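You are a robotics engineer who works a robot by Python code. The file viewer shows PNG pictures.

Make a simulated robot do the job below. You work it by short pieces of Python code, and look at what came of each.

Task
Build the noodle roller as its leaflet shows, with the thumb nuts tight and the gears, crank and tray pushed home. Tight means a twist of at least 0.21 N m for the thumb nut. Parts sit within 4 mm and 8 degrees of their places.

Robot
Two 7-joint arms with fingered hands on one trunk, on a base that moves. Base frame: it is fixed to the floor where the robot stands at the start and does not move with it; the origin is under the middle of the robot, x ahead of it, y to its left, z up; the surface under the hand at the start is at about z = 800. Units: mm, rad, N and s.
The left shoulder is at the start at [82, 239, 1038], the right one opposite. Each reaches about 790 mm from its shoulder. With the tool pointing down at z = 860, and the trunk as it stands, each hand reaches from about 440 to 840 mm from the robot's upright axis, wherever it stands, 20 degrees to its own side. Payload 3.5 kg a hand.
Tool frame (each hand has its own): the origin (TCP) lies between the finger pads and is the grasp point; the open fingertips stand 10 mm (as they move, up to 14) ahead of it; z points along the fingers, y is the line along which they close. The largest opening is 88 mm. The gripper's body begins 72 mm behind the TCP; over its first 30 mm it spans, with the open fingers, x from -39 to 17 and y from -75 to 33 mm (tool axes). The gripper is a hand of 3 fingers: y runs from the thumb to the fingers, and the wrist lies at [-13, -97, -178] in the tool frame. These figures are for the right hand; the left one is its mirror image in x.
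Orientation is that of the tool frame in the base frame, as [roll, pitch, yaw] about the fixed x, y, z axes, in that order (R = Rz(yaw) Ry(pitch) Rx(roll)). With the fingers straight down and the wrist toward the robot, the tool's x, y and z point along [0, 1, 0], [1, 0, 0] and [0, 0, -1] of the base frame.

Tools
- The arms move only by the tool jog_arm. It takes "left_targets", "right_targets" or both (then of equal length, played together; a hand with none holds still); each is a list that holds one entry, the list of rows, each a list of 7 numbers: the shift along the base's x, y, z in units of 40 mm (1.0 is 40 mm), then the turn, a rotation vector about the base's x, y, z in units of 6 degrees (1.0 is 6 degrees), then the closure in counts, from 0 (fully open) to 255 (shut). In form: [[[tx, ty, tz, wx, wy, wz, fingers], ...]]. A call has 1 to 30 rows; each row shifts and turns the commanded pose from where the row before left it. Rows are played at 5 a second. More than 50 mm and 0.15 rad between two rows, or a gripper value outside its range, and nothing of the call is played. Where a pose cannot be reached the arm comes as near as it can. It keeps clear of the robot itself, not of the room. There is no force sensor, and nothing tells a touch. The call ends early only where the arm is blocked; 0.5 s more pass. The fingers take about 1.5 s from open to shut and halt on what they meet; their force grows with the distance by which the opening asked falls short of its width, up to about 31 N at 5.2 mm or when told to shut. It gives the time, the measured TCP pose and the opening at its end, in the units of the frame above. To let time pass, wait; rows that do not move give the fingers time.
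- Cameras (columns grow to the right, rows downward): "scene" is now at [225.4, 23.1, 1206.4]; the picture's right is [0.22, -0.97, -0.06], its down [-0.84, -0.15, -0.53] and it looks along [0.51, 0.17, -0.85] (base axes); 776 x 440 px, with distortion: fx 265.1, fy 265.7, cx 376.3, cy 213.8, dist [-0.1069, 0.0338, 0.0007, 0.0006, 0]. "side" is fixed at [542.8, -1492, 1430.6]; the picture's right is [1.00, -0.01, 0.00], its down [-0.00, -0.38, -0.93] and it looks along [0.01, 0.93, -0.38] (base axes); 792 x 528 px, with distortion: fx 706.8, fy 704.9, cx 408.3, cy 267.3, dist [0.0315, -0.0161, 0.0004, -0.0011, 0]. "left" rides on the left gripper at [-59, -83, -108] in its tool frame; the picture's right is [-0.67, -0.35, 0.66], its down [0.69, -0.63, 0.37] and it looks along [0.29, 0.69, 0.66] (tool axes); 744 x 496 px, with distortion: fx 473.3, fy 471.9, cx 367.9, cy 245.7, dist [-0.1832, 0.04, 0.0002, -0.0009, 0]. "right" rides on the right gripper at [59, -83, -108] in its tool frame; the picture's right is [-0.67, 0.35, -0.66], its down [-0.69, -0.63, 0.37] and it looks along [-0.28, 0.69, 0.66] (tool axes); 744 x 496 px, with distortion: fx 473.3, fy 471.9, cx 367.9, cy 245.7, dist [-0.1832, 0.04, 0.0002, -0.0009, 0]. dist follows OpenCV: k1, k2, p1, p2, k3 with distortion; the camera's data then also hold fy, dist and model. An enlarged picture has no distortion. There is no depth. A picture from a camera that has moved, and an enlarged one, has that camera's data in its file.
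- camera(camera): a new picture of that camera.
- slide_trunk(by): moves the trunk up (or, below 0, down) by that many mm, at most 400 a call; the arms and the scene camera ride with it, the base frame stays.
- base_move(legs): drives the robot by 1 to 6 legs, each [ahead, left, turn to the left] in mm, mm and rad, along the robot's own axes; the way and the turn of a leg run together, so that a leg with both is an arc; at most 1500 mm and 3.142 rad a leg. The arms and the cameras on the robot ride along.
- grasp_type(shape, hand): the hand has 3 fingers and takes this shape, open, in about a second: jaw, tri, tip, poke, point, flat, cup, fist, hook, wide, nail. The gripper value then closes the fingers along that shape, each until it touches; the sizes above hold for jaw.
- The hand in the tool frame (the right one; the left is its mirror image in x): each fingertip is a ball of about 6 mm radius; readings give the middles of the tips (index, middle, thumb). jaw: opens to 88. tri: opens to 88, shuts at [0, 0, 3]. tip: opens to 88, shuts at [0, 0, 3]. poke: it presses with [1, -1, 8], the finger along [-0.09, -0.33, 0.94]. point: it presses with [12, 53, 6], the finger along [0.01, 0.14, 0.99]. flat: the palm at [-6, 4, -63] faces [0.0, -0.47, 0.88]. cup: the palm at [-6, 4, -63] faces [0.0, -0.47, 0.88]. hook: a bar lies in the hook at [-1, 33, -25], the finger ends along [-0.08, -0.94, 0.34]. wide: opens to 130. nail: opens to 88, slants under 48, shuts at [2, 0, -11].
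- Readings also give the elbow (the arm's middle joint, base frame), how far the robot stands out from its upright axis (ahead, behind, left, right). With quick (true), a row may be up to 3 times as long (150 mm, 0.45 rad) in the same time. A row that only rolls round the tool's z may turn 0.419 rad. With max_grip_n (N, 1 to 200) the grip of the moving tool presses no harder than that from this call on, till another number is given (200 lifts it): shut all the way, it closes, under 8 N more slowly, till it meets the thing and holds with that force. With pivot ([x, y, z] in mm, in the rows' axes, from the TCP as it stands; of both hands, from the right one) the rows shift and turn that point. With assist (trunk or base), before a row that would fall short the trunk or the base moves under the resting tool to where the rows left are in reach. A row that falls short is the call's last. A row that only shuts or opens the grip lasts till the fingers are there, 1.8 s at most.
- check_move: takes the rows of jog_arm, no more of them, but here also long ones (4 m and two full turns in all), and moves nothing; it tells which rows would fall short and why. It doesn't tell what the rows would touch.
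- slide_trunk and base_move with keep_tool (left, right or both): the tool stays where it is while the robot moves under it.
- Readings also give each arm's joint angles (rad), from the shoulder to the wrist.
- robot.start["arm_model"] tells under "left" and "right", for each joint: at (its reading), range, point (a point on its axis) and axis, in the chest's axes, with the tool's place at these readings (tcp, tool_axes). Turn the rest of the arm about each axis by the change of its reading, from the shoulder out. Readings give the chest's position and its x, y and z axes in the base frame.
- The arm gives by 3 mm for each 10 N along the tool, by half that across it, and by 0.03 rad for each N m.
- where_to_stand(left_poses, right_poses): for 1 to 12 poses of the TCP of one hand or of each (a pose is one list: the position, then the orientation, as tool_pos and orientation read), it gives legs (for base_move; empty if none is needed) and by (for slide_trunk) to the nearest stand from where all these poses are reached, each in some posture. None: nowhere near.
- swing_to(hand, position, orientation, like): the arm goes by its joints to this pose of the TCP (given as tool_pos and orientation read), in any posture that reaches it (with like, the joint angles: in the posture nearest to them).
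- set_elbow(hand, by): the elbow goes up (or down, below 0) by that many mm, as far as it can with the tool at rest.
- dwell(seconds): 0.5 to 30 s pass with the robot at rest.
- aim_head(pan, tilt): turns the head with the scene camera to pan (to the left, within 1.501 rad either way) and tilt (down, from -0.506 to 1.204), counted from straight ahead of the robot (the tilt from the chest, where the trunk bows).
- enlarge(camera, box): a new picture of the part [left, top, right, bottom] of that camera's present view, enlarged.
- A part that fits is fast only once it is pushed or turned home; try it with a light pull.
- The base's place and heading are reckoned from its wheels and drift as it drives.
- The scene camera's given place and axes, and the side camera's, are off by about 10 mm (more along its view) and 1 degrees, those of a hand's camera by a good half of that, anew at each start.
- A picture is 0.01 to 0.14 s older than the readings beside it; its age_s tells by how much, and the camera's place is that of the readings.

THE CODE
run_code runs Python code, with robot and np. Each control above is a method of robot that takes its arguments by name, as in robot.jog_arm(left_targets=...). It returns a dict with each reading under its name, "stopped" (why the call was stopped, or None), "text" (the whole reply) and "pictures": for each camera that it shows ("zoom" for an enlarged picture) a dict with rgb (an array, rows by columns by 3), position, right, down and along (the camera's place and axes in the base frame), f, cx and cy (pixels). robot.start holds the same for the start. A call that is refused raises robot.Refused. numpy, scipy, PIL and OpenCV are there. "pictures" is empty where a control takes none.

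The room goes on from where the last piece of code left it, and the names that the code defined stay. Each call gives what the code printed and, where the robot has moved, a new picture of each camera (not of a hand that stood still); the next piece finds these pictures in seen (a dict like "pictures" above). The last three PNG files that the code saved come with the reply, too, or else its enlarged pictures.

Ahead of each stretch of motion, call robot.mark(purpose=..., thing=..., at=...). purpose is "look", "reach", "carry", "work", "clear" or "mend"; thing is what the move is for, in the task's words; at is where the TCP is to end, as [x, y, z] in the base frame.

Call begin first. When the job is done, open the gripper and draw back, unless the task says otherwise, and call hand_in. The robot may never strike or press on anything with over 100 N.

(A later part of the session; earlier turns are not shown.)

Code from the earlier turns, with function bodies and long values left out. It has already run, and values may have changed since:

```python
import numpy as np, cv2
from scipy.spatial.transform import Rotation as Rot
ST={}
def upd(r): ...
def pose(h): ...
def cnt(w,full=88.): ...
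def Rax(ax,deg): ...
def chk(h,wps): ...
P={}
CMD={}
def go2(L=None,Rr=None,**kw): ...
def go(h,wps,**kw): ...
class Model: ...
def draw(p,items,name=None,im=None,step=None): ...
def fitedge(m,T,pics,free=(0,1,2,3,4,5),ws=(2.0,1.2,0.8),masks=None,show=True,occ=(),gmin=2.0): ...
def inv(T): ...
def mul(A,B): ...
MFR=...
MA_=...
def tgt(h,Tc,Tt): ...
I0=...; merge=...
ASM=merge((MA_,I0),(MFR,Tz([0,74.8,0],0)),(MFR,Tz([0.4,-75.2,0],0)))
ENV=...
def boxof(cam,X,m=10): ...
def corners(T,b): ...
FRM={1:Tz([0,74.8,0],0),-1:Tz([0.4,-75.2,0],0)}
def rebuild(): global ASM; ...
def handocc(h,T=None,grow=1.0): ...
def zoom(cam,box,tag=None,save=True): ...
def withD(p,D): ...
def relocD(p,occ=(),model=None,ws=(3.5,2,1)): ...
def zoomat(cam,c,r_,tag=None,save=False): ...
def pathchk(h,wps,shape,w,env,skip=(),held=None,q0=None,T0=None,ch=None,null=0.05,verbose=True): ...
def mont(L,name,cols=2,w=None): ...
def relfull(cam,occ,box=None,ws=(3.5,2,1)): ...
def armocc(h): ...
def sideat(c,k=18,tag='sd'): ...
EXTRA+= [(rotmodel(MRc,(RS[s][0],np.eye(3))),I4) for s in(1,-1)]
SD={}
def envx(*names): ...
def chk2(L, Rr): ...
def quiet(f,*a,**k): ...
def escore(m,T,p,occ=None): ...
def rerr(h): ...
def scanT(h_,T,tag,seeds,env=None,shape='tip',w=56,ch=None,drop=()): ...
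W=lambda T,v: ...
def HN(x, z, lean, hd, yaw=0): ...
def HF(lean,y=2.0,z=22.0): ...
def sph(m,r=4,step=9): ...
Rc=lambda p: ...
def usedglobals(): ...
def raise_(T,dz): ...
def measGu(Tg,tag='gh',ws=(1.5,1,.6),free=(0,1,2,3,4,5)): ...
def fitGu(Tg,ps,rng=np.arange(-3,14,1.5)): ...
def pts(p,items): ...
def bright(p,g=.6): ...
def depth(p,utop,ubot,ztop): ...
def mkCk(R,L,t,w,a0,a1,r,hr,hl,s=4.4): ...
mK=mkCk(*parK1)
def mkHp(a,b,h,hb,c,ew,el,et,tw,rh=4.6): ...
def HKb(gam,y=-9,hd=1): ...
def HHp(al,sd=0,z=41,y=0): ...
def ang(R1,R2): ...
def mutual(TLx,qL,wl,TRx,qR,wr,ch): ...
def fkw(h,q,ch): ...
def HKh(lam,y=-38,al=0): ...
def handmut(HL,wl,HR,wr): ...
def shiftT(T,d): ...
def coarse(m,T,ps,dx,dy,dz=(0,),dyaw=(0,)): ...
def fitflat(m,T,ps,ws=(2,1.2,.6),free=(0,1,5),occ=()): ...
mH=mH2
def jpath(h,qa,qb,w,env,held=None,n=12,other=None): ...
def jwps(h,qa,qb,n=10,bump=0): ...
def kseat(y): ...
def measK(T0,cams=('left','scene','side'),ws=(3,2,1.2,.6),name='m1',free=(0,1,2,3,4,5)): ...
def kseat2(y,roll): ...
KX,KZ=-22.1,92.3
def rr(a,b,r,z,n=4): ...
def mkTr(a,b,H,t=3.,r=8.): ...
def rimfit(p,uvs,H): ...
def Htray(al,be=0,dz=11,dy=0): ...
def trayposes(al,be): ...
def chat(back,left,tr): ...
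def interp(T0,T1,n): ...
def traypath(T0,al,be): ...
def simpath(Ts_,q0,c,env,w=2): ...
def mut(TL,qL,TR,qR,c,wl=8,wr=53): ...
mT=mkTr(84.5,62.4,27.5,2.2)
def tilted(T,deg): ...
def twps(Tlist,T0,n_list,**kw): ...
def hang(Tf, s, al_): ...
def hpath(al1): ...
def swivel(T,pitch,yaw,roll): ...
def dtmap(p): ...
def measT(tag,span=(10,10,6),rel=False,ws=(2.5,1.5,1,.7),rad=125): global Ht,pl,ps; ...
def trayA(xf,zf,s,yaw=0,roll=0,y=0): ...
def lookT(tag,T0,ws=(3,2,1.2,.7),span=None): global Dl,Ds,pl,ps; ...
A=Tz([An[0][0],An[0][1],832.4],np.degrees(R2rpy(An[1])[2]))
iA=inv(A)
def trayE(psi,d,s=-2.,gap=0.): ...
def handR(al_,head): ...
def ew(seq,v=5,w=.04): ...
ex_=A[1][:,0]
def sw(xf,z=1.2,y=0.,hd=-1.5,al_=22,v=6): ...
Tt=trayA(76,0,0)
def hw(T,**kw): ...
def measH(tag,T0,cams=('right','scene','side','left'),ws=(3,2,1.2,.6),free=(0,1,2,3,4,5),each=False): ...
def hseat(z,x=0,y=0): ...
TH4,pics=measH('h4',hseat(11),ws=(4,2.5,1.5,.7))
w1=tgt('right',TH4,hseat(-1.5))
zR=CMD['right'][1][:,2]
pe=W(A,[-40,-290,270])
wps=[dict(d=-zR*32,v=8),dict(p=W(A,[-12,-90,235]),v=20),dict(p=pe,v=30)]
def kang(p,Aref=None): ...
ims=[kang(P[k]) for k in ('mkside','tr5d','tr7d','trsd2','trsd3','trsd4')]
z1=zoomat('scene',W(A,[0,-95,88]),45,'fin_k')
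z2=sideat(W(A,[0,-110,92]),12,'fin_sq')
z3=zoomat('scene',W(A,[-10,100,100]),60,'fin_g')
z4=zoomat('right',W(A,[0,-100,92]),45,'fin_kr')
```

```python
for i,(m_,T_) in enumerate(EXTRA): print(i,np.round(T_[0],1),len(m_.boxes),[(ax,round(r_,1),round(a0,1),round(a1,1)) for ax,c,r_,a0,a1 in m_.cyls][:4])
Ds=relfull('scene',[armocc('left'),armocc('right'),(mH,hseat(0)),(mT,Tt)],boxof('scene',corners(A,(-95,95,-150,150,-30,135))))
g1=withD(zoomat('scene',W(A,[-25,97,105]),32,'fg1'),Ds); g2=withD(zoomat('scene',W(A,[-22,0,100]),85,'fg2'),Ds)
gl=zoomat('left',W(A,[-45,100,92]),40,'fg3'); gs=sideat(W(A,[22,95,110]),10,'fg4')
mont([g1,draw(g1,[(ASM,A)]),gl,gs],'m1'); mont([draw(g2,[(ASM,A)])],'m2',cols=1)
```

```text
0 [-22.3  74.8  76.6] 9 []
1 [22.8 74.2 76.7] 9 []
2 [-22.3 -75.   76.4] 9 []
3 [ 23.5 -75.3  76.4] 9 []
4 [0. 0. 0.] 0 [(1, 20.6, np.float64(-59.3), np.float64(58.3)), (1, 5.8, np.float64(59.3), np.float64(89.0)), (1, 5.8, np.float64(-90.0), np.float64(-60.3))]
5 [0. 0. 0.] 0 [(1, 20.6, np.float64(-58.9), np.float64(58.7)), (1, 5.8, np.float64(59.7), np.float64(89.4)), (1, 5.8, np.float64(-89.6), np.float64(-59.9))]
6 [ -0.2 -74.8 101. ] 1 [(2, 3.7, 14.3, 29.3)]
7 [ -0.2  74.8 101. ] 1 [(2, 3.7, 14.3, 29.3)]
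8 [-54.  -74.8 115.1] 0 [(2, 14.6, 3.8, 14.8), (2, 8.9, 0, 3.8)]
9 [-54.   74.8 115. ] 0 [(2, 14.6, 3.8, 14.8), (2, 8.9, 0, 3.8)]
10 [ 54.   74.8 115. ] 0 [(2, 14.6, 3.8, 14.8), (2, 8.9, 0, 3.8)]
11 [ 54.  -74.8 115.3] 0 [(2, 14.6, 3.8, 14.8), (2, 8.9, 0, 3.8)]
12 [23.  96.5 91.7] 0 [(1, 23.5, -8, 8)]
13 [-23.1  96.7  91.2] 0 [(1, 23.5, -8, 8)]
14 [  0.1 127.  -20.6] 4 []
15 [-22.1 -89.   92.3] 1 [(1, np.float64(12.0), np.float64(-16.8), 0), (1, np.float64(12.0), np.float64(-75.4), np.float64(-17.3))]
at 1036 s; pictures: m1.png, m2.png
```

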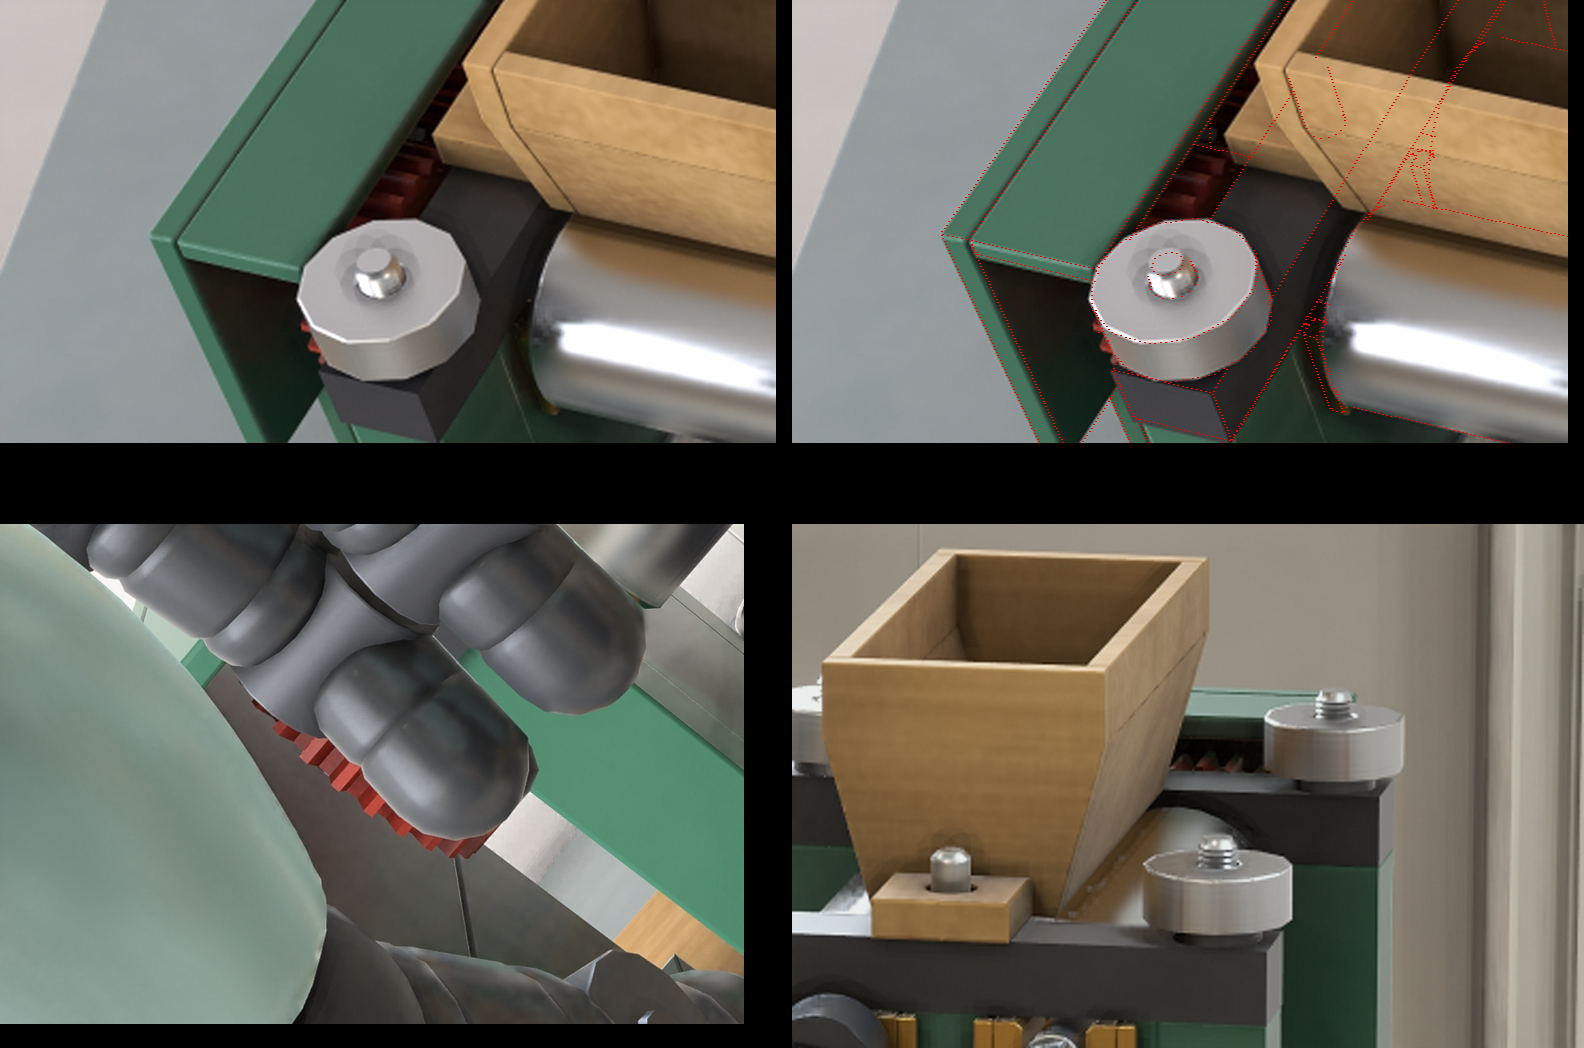

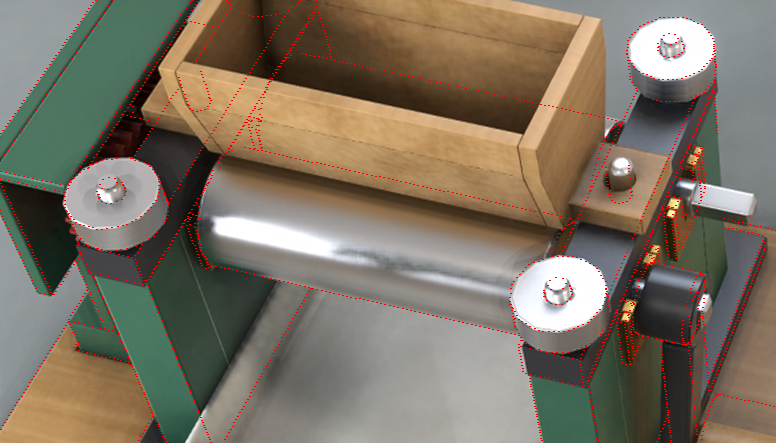

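```python
EXTRA.pop(); rebuild()
Kc=lambda t: mul(A,(np.array([-22.2,-89.,91.6]),Rax([0,1,0],t)))
print(mK.cyls); ENV['crank']=(mK,Kc(9.5)); hc=[c for c in mK.cyls if c[3]<-60][0]; hz=np.array(hc[1],float); hz[1]=-56
H0=W(Kc(9.5),hz); H1=W(Kc(-2),hz); print(W(iA,H0),W(iA,H1))
Rk=A[1]@Rax([1,0,0],20)@Htray(0)[1]; print(Rk.round(2),CMD['right'][1].round(2))
Pk=H0+[0,0,3.5]
Rw=[dict(p=Pk+A[1]@[0,-32,85],R=Rk,g=cnt(38),v=26),dict(p=Pk+A[1]@[0,-8,24],v=14),dict(p=Pk,v=7)]
qr,Te=pathchk('right',Rw+[dict(d=ex_*21)],'jaw',38,ENV)
scanT('right',(Pk+ex_*21,Rk),'end',[qr],envx('crank'),'jaw',38)
Lw=[dict(d=A[1]@[-20,85,12],g=0,v=14)]
pathchk('left',Lw,'jaw',88,ENV); print(quiet(chk2,L=Lw,Rr=Rw+[dict(d=ex_*21)])['text'][:60])
```

```text
[(1, array([0., 0., 0.]), np.float64(12.0), np.float64(-16.8), 0), (1, array([  0. ,   0. , -67.8]), np.float64(12.0), np.float64(-75.4), np.float64(-17.3))]
[ -33.39 -145.     24.73] [ -19.834 -145.      23.841]
[[ 0.06  1.    0.02]
 [ 0.94 -0.07  0.34]
 [ 0.34  0.   -0.94]] [[ 0.07  0.99  0.09]
 [ 0.94 -0.09  0.33]
 [ 0.34  0.06 -0.94]]
  wp 0 [434. 662. 946.] (61.0, 'crank', 'itip')  m 0.02 e 2 [ 1.54  0.46 -1.96  1.61 -2.83  1.06 -0.97] [ 322.  375. 1292.]
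  wp 1 [436. 686. 885.] (14.4, 'crank', 'mtip')  m 0.02 e 1 [ 1.44  0.28 -2.02  1.36 -2.84  0.96 -0.9 ] [ 309.  413. 1245.]
  wp 2 [436. 694. 861.] (6.3, 'crank', 'ttip')  m 0.02 e 0 [ 1.39  0.22 -2.04  1.25 -2.84  0.92 -0.88] [ 300.  426. 1225.]
  wp 3 [457. 692. 861.] (-14.3, 'crank', 'ttip')  m 0.08 e 0 [ 1.38  0.21 -2.04  1.16 -2.78  0.84 -0.93] [ 299.  426. 1222.]
end m0.11 [ 1.4  0.2 -2.1  1.2 -2.8  0.8 -0.9] el [ 299.  432. 1228.] asm:mtip:25 table:mtip:48 posts:wrist:64
  wp 0 [280. 995. 959.] (72.8, 'asm', 'mtip')  m 0.49 e 0 [ 0.51  1.55 -1.31  1.9   1.48  0.45 -0.39] [ -70. 1109. 1278.]
every row is in reach
left fingertips at the last pose, as n
at 1036 s; pictures: scene, side
```

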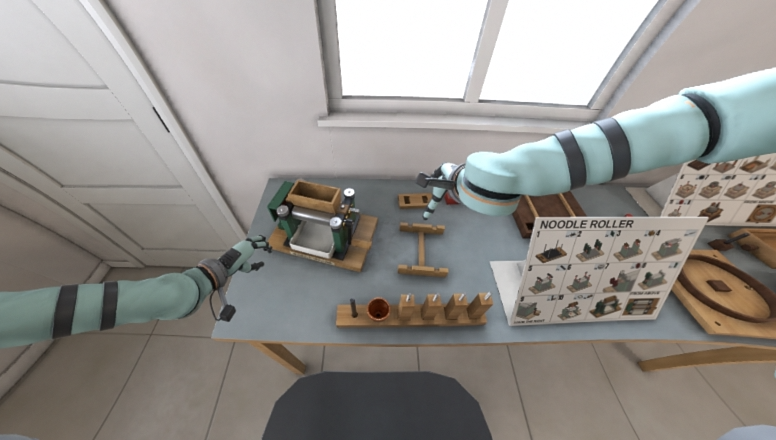

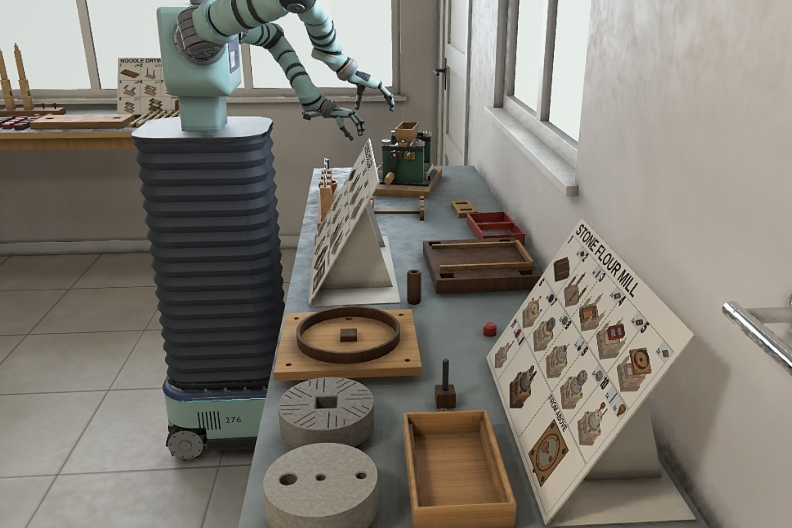

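```python
for al_,ln,hd in [(12,20,0),(18,15,0),(12,10,0),(15,15,-8),(15,15,8)]:
    Rk=A[1]@Rax([0,0,1],hd)@Rax([1,0,0],ln)@Htray(al_)[1]
    Rw=[dict(p=Pk+A[1]@[0,-32,85],R=Rk,g=cnt(38),v=26),dict(p=Pk+A[1]@[0,-8,24],v=14),dict(p=Pk,v=7)]
    print(al_,ln,hd); pathchk('right',Rw,'jaw',38,ENV)
```

```text
12 20 0
  wp 0 [434. 662. 946.] (63.6, 'crank', 'itip')  m 0.02 e 17 [ 1.87  0.09 -2.45  1.62 -2.84  1.07 -0.29] [ 283.  493. 1349.]
  wp 1 [436. 686. 885.] (13.4, 'crank', 'ttip')  m 0.02 e 0 [ 1.66 -0.   -2.44  1.36 -2.84  1.06 -0.38] [ 279.  500. 1280.]
  wp 2 [436. 694. 861.] (5.5, 'crank', 'ttip')  m 0.02 e 0 [ 1.57 -0.04 -2.44  1.24 -2.84  1.04 -0.42] [ 273.  500. 1251.]
18 15 0
  wp 0 [434. 662. 946.] (64.4, 'crank', 'itip')  m 0.02 e 15 [ 1.84  0.05 -2.41  1.59 -2.82  1.25 -0.48] [ 279.  502. 1337.]
  wp 1 [436. 686. 885.] (11.1, 'crank', 'ttip')  m 0.05 e 0 [ 1.64 -0.06 -2.44  1.31 -2.81  1.21 -0.55] [ 269.  512. 1269.]
  wp 2 [436. 694. 861.] (5.1, 'crank', 'ttip')  m 0.05 e 0 [ 1.55 -0.1  -2.44  1.19 -2.81  1.19 -0.58] [ 262.  513. 1240.]
12 10 0
  wp 0 [434. 662. 946.] (62.9, 'crank', 'itip')  m 0.02 e 5 [ 1.72  0.21 -2.2   1.57 -2.79  1.27 -0.86] [ 303.  456. 1322.]
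  wp 1 [436. 686. 885.] (13.2, 'crank', 'ttip')  m 0.07 e 0 [ 1.58  0.05 -2.26  1.3  -2.77  1.19 -0.85] [ 286.  483. 1263.]
  wp 2 [436. 694. 861.] (5.5, 'crank', 'ttip')  m 0.10 e 0 [ 1.51 -0.01 -2.28  1.17 -2.76  1.15 -0.86] [ 276.  491. 1238.]
15 15 -8
  wp 0 [434. 662. 946.] (64.1, 'crank', 'ttip')  m 0.02 e 8 [ 1.75  0.13 -2.26  1.55 -2.76  1.36 -0.67] [ 292.  480. 1322.]
  wp 1 [436. 686. 885.] (11.8, 'crank', 'ttip')  m 0.11 e 0 [ 1.59 -0.03 -2.32  1.26 -2.73  1.28 -0.68] [ 274.  503. 1260.]
  wp 2 [436. 694. 861.] (4.8, 'crank', 'ttip')  m 0.14 e 0 [ 1.51 -0.08 -2.34  1.13 -2.72  1.24 -0.7 ] [ 263.  508. 1233.]
15 15 8
  wp 0 [434. 662. 946.] (60.5, 'crank', 'itip')  m 0.02 e 23 [ 1.93  0.   -2.55  1.63 -2.84  1.01 -0.24] [ 266.  517. 1357.]
  wp 1 [436. 686. 885.] (12.3, 'crank', 'ttip')  m 0.02 e 8 [ 1.72 -0.07 -2.55  1.37 -2.84  1.   -0.36] [ 268.  518. 1288.]
  wp 2 [436. 694. 861.] (5.4, 'crank', 'ttip')  m 0.02 e 3 [ 1.62 -0.1  -2.55  1.25 -2.84  0.99 -0.41] [ 264.  516. 1259.]
at 1036 s; pictures: none, as the robot has not moved
```

```python
for al_,ln,hd in [(0,10,-8),(-6,12,0),(-6,10,-10),(0,5,0)]:
    Rk=A[1]@Rax([0,0,1],hd)@Rax([1,0,0],ln)@Htray(al_)[1]
    Rw=[dict(p=Pk+A[1]@[0,-32,85],R=Rk,g=cnt(38),v=26),dict(p=Pk+A[1]@[0,-8,24],v=14),dict(p=Pk,v=7)]
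    print(al_,ln,hd); qr,_=pathchk('right',Rw,'jaw',38,ENV); scanT('right',(Pk+ex_*21,Rk),'end',[qr],dict(envx('crank'),hub=(Model([np.array([-14,14,-26,0,-50,13.])]),Kc(0)),sq=(Model([np.array([17,29,-113,-85,86,98.])]),A)),'jaw',38)
```

```text
0 10 -8
  wp 0 [434. 662. 946.] (64.6, 'crank', 'itip')  m 0.09 e 0 [ 1.63  0.32 -2.    1.5  -2.59  1.23 -1.1 ] [ 314.  422. 1306.]
  wp 1 [436. 686. 885.] (14.3, 'crank', 'mtip')  m 0.28 e 0 [ 1.51  0.15 -2.06  1.23 -2.57  1.13 -1.08] [ 297.  456. 1254.]
  wp 2 [436. 694. 861.] (4.8, 'crank', 'mtip')  m 0.30 e 0 [ 1.45  0.08 -2.08  1.11 -2.55  1.09 -1.09] [ 286.  468. 1231.]
end m0.41 [ 1.5  0.1 -2.1  1.  -2.5  1.  -1.1] el [ 283.  473. 1231.] asm:cam:20 hub:ttip:21 sq:index:31
-6 12 0
  wp 0 [434. 662. 946.] (60.2, 'crank', 'itip')  m 0.11 e 0 [ 1.57  0.42 -1.93  1.51 -2.52  1.04 -1.27] [ 320.  389. 1299.]
  wp 1 [436. 686. 885.] (13.1, 'crank', 'mtip')  m 0.33 e 0 [ 1.45  0.25 -1.97  1.26 -2.53  0.95 -1.25] [ 307.  424. 1248.]
  wp 2 [436. 694. 861.] (5.8, 'crank', 'itip')  m 0.34 e 0 [ 1.4   0.19 -1.98  1.14 -2.51  0.91 -1.26] [ 297.  437. 1227.]
end m0.46 [ 1.4  0.2 -2.   1.  -2.4  0.8 -1.3] el [ 295.  444. 1228.] asm:mtip:23 hub:ttip:25 sq:index:29
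-6 10 -10
  wp 0 [434. 662. 946.] (64.6, 'crank', 'itip')  m 0.11 e 0 [ 1.6   0.35 -1.95  1.46 -2.46  1.17 -1.19] [ 316.  411. 1302.]
  wp 1 [436. 686. 885.] (12.0, 'crank', 'mtip')  m 0.40 e 0 [ 1.48  0.18 -2.    1.2  -2.45  1.08 -1.19] [ 300.  446. 1250.]
  wp 2 [436. 694. 861.] (4.3, 'crank', 'mtip')  m 0.42 e 0 [ 1.43  0.11 -2.01  1.08 -2.43  1.03 -1.21] [ 289.  458. 1228.]
end m0.49 [ 1.4  0.1 -2.   1.  -2.3  1.  -1.3] el [ 287.  464. 1227.] asm:cam:18 hub:ttip:20 sq:index:33
0 5 0
  wp 0 [434. 662. 946.] (61.2, 'crank', 'itip')  m 0.11 e 0 [ 1.64  0.32 -2.01  1.48 -2.55  1.18 -1.26] [ 313.  424. 1309.]
  wp 1 [436. 686. 885.] (15.8, 'crank', 'mtip')  m 0.32 e 0 [ 1.52  0.15 -2.06  1.22 -2.53  1.09 -1.25] [ 297.  457. 1256.]
  wp 2 [436. 694. 861.] (6.2, 'crank', 'mtip')  m 0.34 e 0 [ 1.46  0.08 -2.08  1.09 -2.52  1.05 -1.27] [ 286.  468. 1232.]
end m0.44 [ 1.5  0.1 -2.1  1.  -2.4  1.  -1.3] el [ 283.  472. 1230.] hub:thumb:21 sq:index:23 asm:cam:24
at 1036 s; pictures: none, as the robot has not moved
```

```python
Rk=A[1]@Rax([1,0,0],12)@Htray(-6)[1]
Pk=H0+[0,0,3.5]
Rw=[dict(p=Pk+A[1]@[0,-32,85],R=Rk,g=cnt(42),v=26),dict(p=Pk+A[1]@[0,-8,24],v=14),dict(p=Pk,v=7)]
Lw=[dict(d=A[1]@[-20,85,12],g=0,v=14)]
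robot.mark(purpose='mend',thing='crank',at=[float(x) for x in Pk])
r=go2(L=Lw,Rr=Rw)
s1=zoom('side',[376,135,436,192],'kk1',False); gl=zoomat('left',W(A,[-35,100,92]),42,'fg5')
print([W(iA,W(pose('right'),t)).round(1) for t in ST['right_fingertips']])
mont([s1,gl],'m1')
```

```text
left p [281.5 995.1 959.5] y [ 0.841 -0.24   0.485] z [ 0.467 -0.13  -0.874] w 81.5 q [ 0.52  1.56 -1.32  1.92  1.52  0.46 -0.44] elb [ -68. 1112. 1281.]
right p [435.2 695.  862.7] y [ 0.994 -0.048 -0.103] z [-0.091  0.21  -0.973] w 41.7 q [ 1.38  0.22 -1.92  1.18 -2.58  0.97 -1.3 ] elb [ 300.  427. 1222.]
t 1040.6 base [-56.7, 569.7, 0.188] chest [-78.2, 566.8, 1293.6]
   left meas-cmd [ 1.6 -0.3  0.1] [ 0.16 -0.07  0.07]
   right meas-cmd [-1.   1.1  2.1] [-0.19  0.06 -0.06]
[array([  -8. , -137.6,   24.4]), array([  -8.1, -151.9,   22.2]), array([ -60.8, -143.5,   29.6])]
at 1041 s; pictures: scene, right, left, side, m1.png
```

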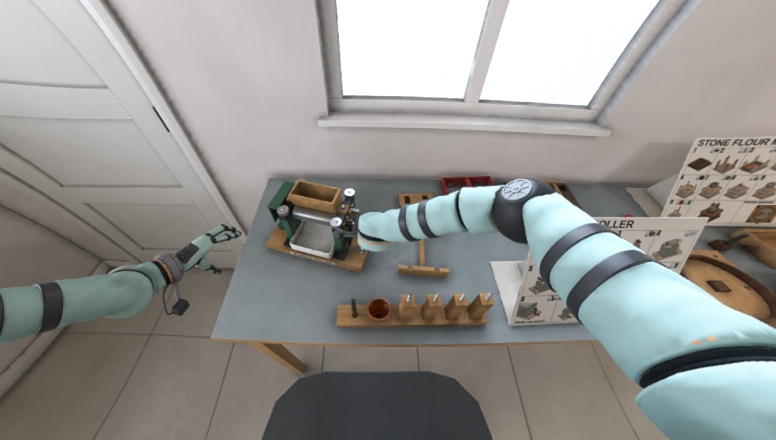

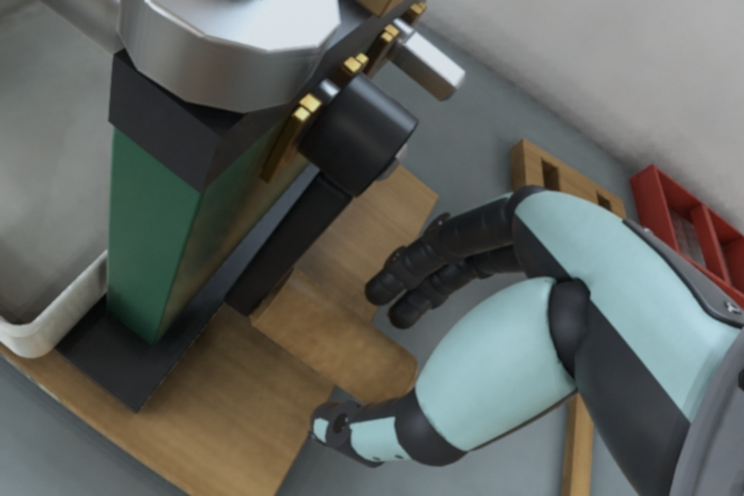

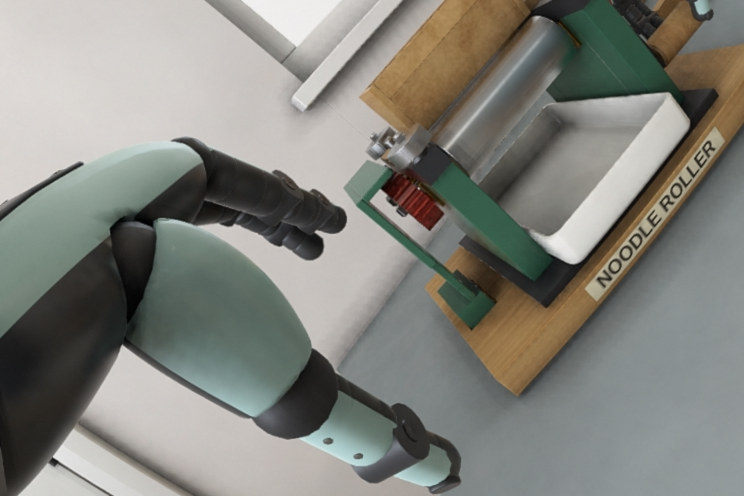

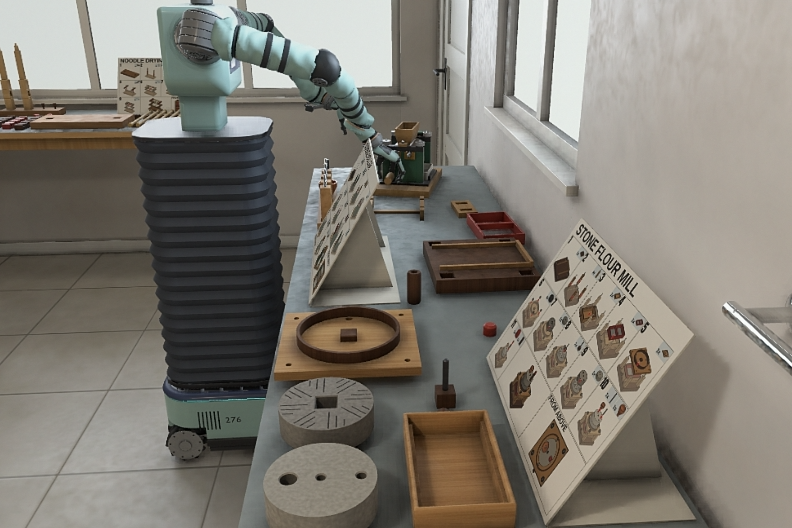

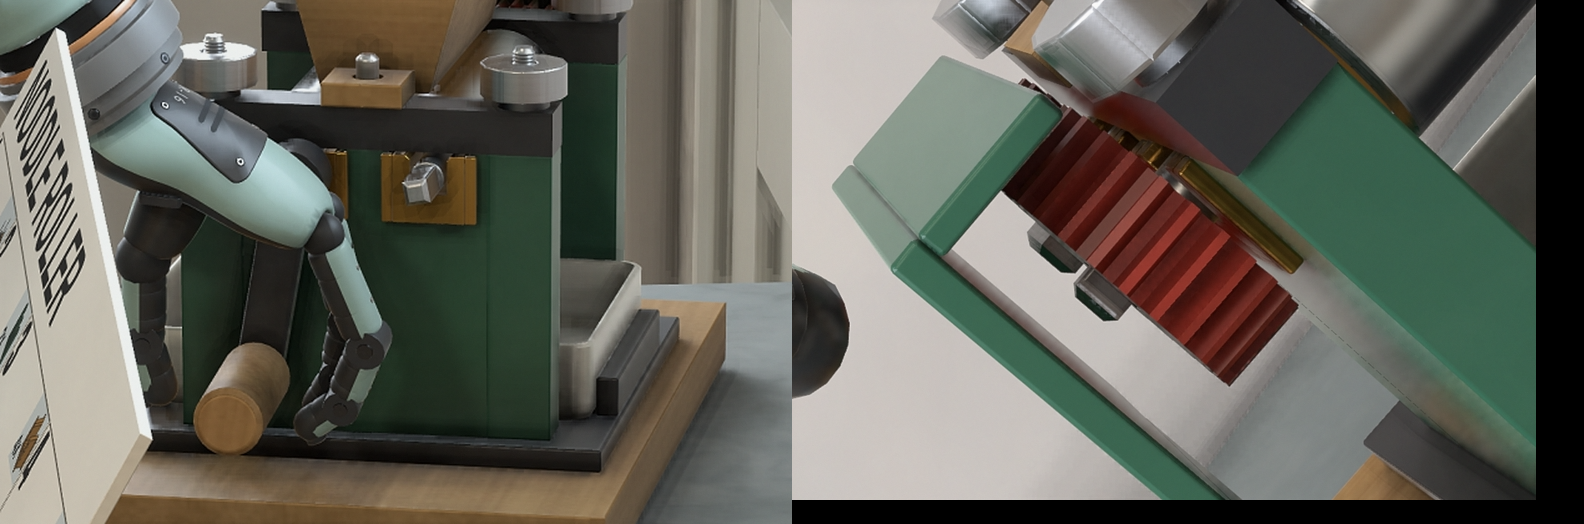

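```python
gl0=gl
r=go('right',[dict(d=ex_*8+[0,0,-2],v=4),dict(d=ex_*14.5,v=2.5)])
s1=zoom('side',[376,135,436,192],'kk2',False); gl=zoomat('left',W(A,[-35,100,92]),42,'fg6')
def kfit(tag):
    hoR=handocc('right'); ao=[armocc('right')]
    ps_=withD(zoom('side',[372,122,452,200],tag+'d',False),mul(A,SD['rel'])); D=relocD(ps_,[hoR]+ao+[(mH,hseat(0))],ws=(4,2.5,1.5,1)); 
    q=withD(ps_,D); t=max(np.arange(-10,15,.5),key=lambda t:escore(mK,Kc(t),q)); T=fitedge(mK,Kc(t),[q],free=(0,2,4),ws=(1.5,1,.6),occ=[hoR],show=False)
    rel=mul(iA,T); print(t,rel[0].round(1),np.degrees(Rot.from_matrix(rel[1]).as_rotvec()).round(1)); return draw(q,[(mK,T)])
mont([s1,kfit('kk2'),gl0,gl],'m1')
```

```text
right p [458.9 692.8 860.5] y [ 0.994 -0.048 -0.103] z [-0.091  0.21  -0.973] w 42.0 q [ 1.36  0.2  -1.9   1.06 -2.5   0.9  -1.39] elb [ 298.  430. 1218.]
t 1044.8 base [-56.7, 569.7, 0.188] chest [-78.1, 566.8, 1293.6]
   right meas-cmd [0.2 0.4 1.9] [-0.19  0.06 -0.06]
-1.5 [-22.3 -89.   88.8] [-0.  -1.3  0. ]
at 1045 s; pictures: scene, right, side, m1.png
```

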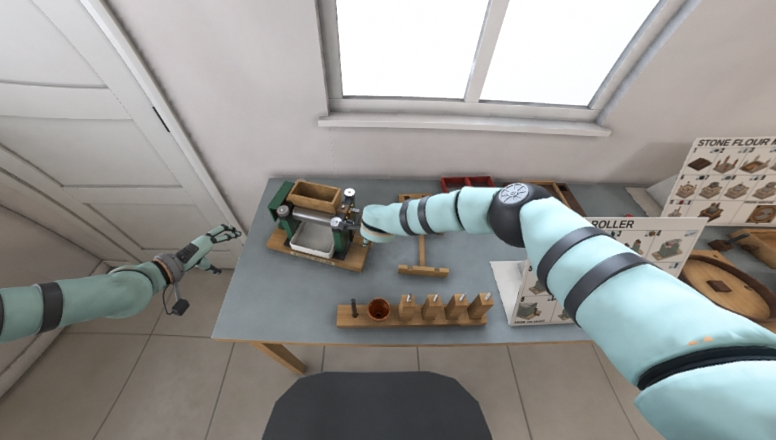

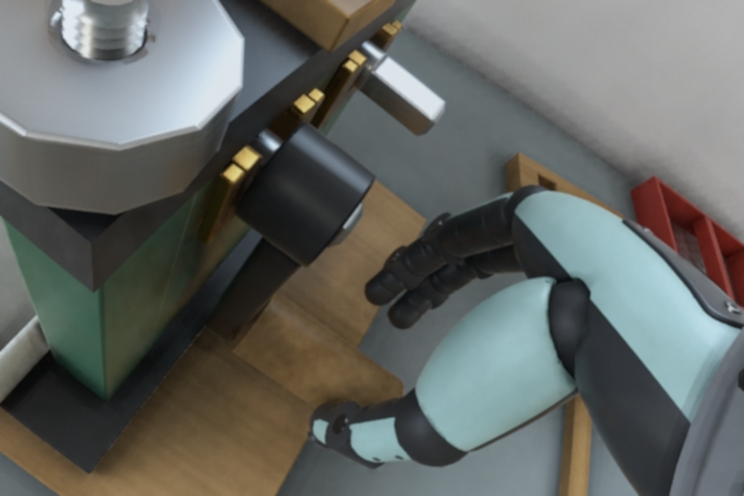

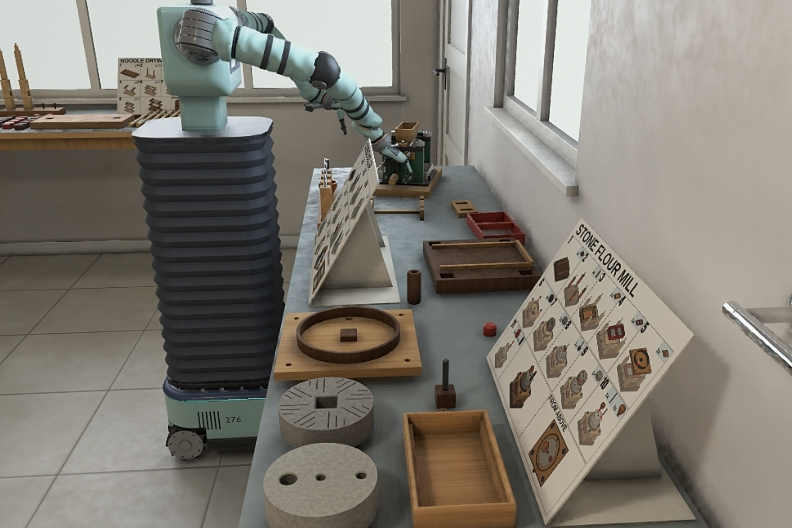

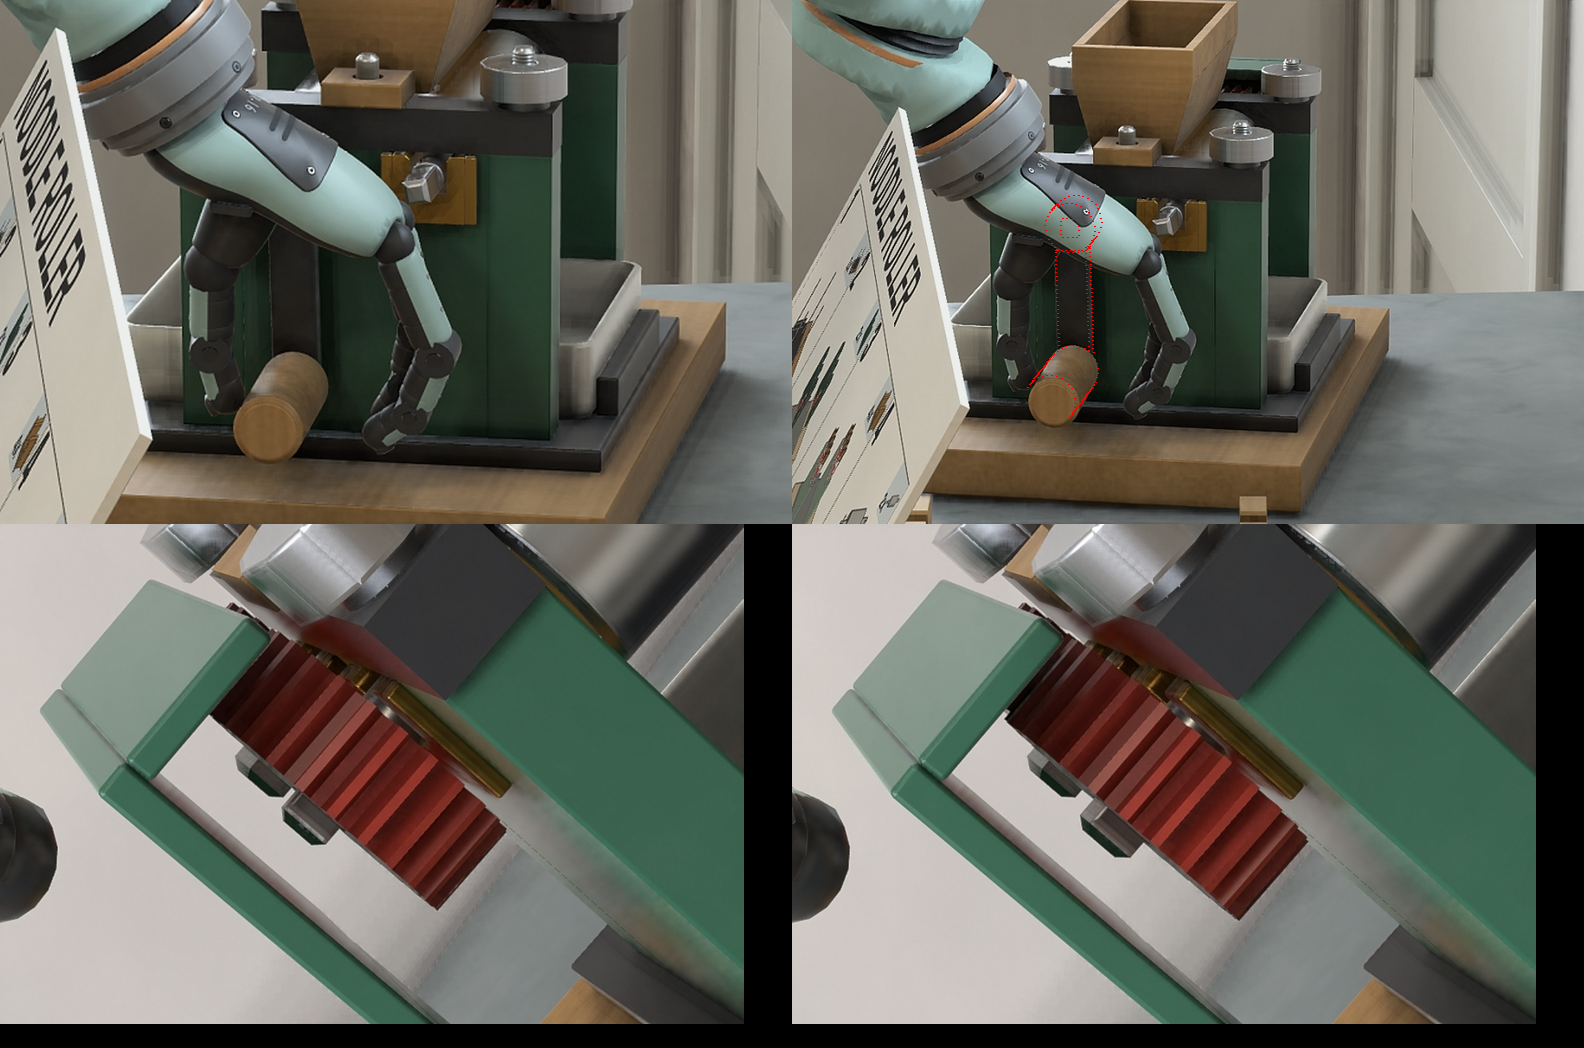

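```python
ENV['crank']=(mK,Kc(-1.3)); pe=W(A,[-35,-245,175])
wps=[dict(d=-ex_*8+[0,0,1],v=4),dict(d=A[1]@[-1,-8,26],v=9),dict(p=pe,g=0,v=22)]
pathchk('right',wps,'jaw',42,ENV); print(quiet(chk,'right',wps)['text'][:40])
robot.mark(purpose='clear',thing='crank',at=[float(x) for x in pe])
r=go('right',wps)
im=kfit('kk3')
z1=zoomat('scene',W(A,[0,-95,88]),45,'fin_k2'); z4=zoomat('right',W(A,[-10,-100,80]),55,'fin_kr2'); z5=zoomat('scene',W(A,[-20,0,70]),150,'fin_all')
mont([im,z1,z4,z5],'m1'); print(ST['left_width'],ST['right_width'])
```

```text
wp 0 [451. 693. 860.] (6.9, 'crank', 'ttip')  m 0.34 e 0 [ 1.36  0.2  -1.92  1.08 -2.52  0.91 -1.36] [ 297.  432. 1216.]
  wp 1 [449. 685. 886.] (10.4, 'crank', 'mtip')  m 0.35 e 0 [ 1.43  0.27 -1.93  1.21 -2.51  0.94 -1.32] [ 307.  420. 1242.]
  wp 2 [ 428.  594. 1007.] (38.6, 'crank', 'mtip')  m 0.32 e 0 [ 1.71  0.7  -1.97  1.84 -2.52  1.04 -1.24] [ 320.  322. 1363.]
every row is in reach
right fingertips a
right p [ 426.4  594.3 1010.3] y [ 0.994 -0.047 -0.1  ] z [-0.088  0.209 -0.974] w 83.3 q [ 1.68  0.72 -1.92  1.86 -2.55  1.1  -1.28] elb [ 321.  312. 1356.]
t 1050.5 base [-56.7, 569.6, 0.188] chest [-78.7, 566.6, 1293.3]
   right meas-cmd [-1.3  0.   2.9] [-0.26 -0.1   0.02]
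6.5 [-21.6 -89.   91.2] [-0.1  7.8 -0. ]
81.5 83.3
at 1053 s; pictures: scene, right, side, m1.png
```

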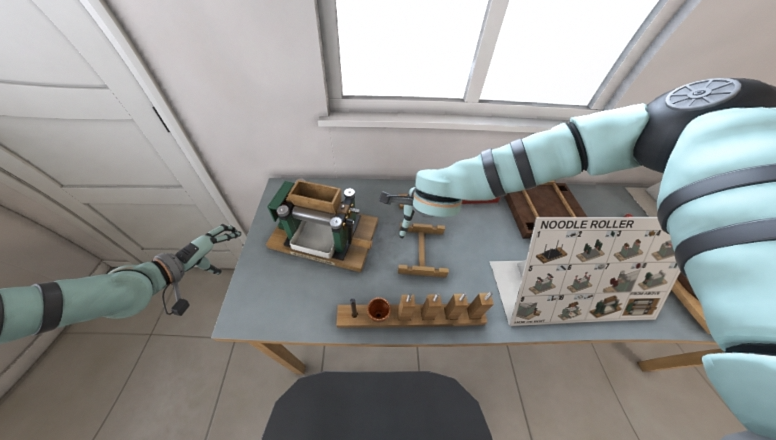

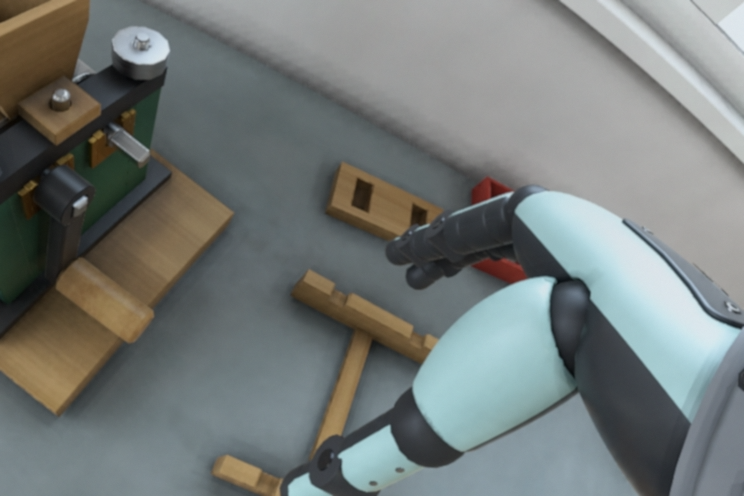

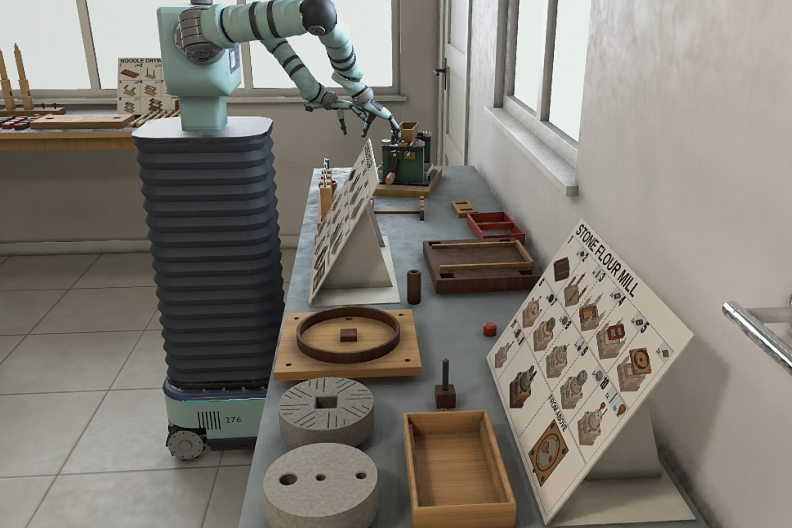

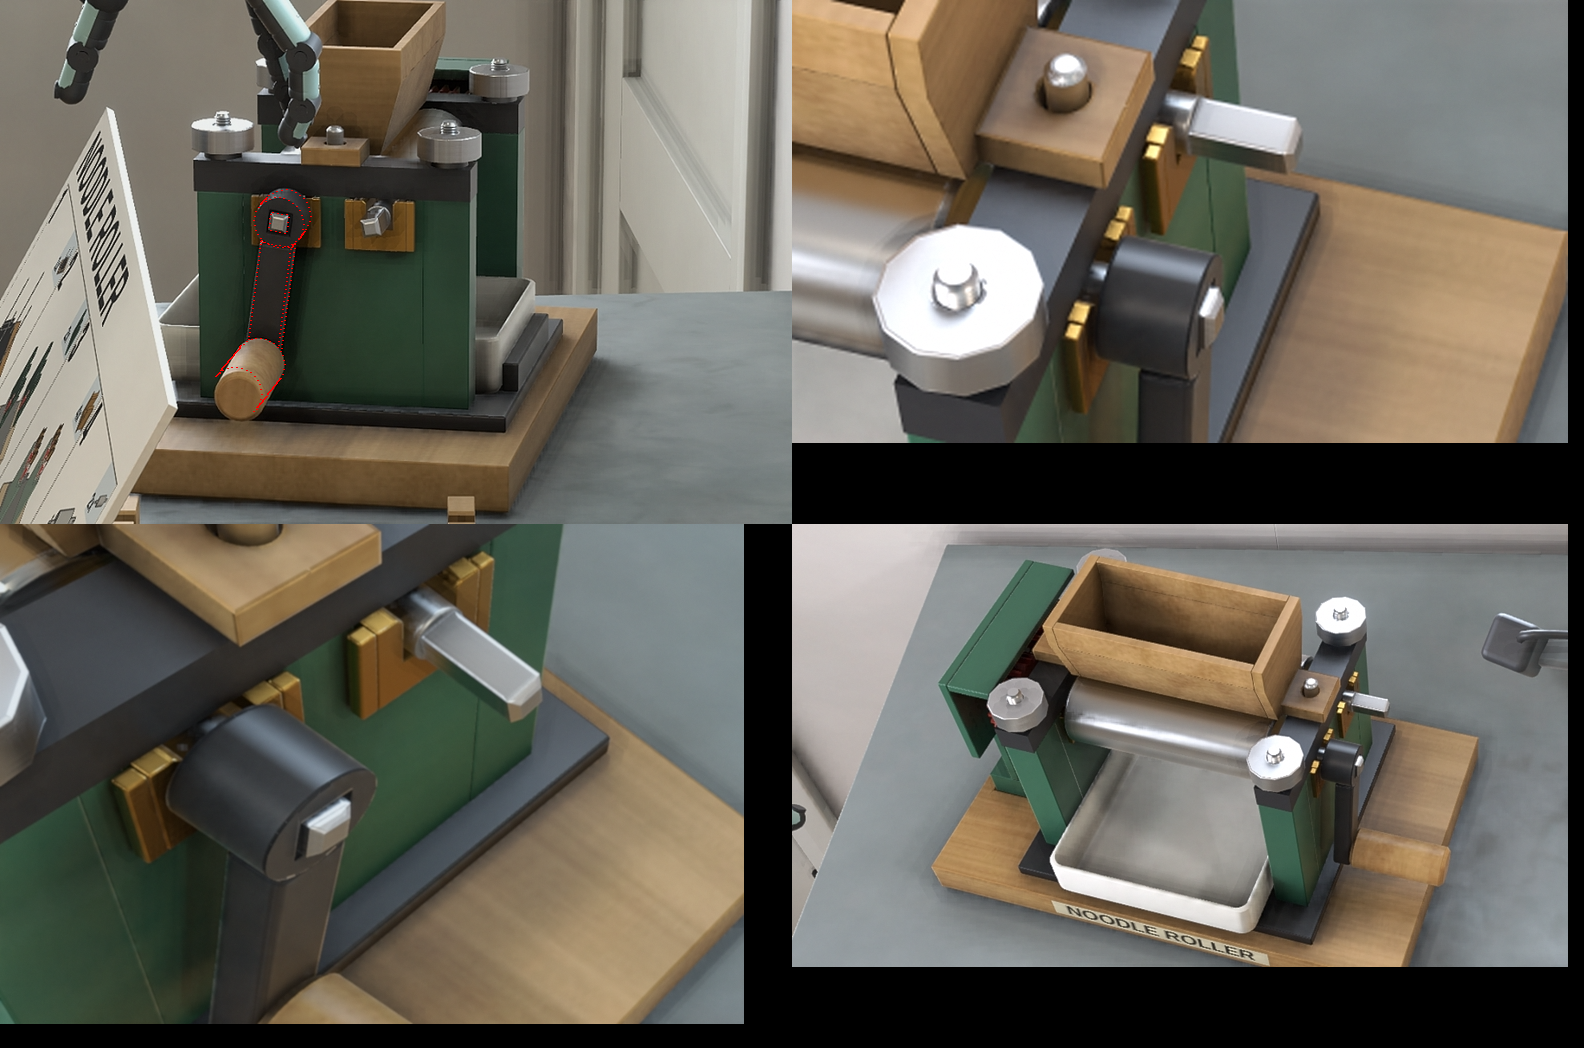

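```python
ims=[]
for i in range(3):
    upd(robot.dwell(seconds=3)); ims.append(kfit('kk%d'%(4+i)))
gl=zoomat('left',W(A,[-35,100,92]),42,'fg7'); z4=zoomat('right',W(A,[-10,-100,80]),55,'fin_kr3'); pS4=sideat(W(A,[70,-50,15]),9,'ts4')
mont([ims[-1],gl,z4,pS4],'m1')
```

```text
6.5 [-21.6 -89.   91.2] [-0.1  7.8 -0. ]
6.5 [-21.6 -89.   91.2] [-0.1  7.8 -0. ]
6.5 [-21.6 -89.   91.2] [-0.1  7.8 -0. ]
at 1070 s; pictures: scene, side, m1.png
```

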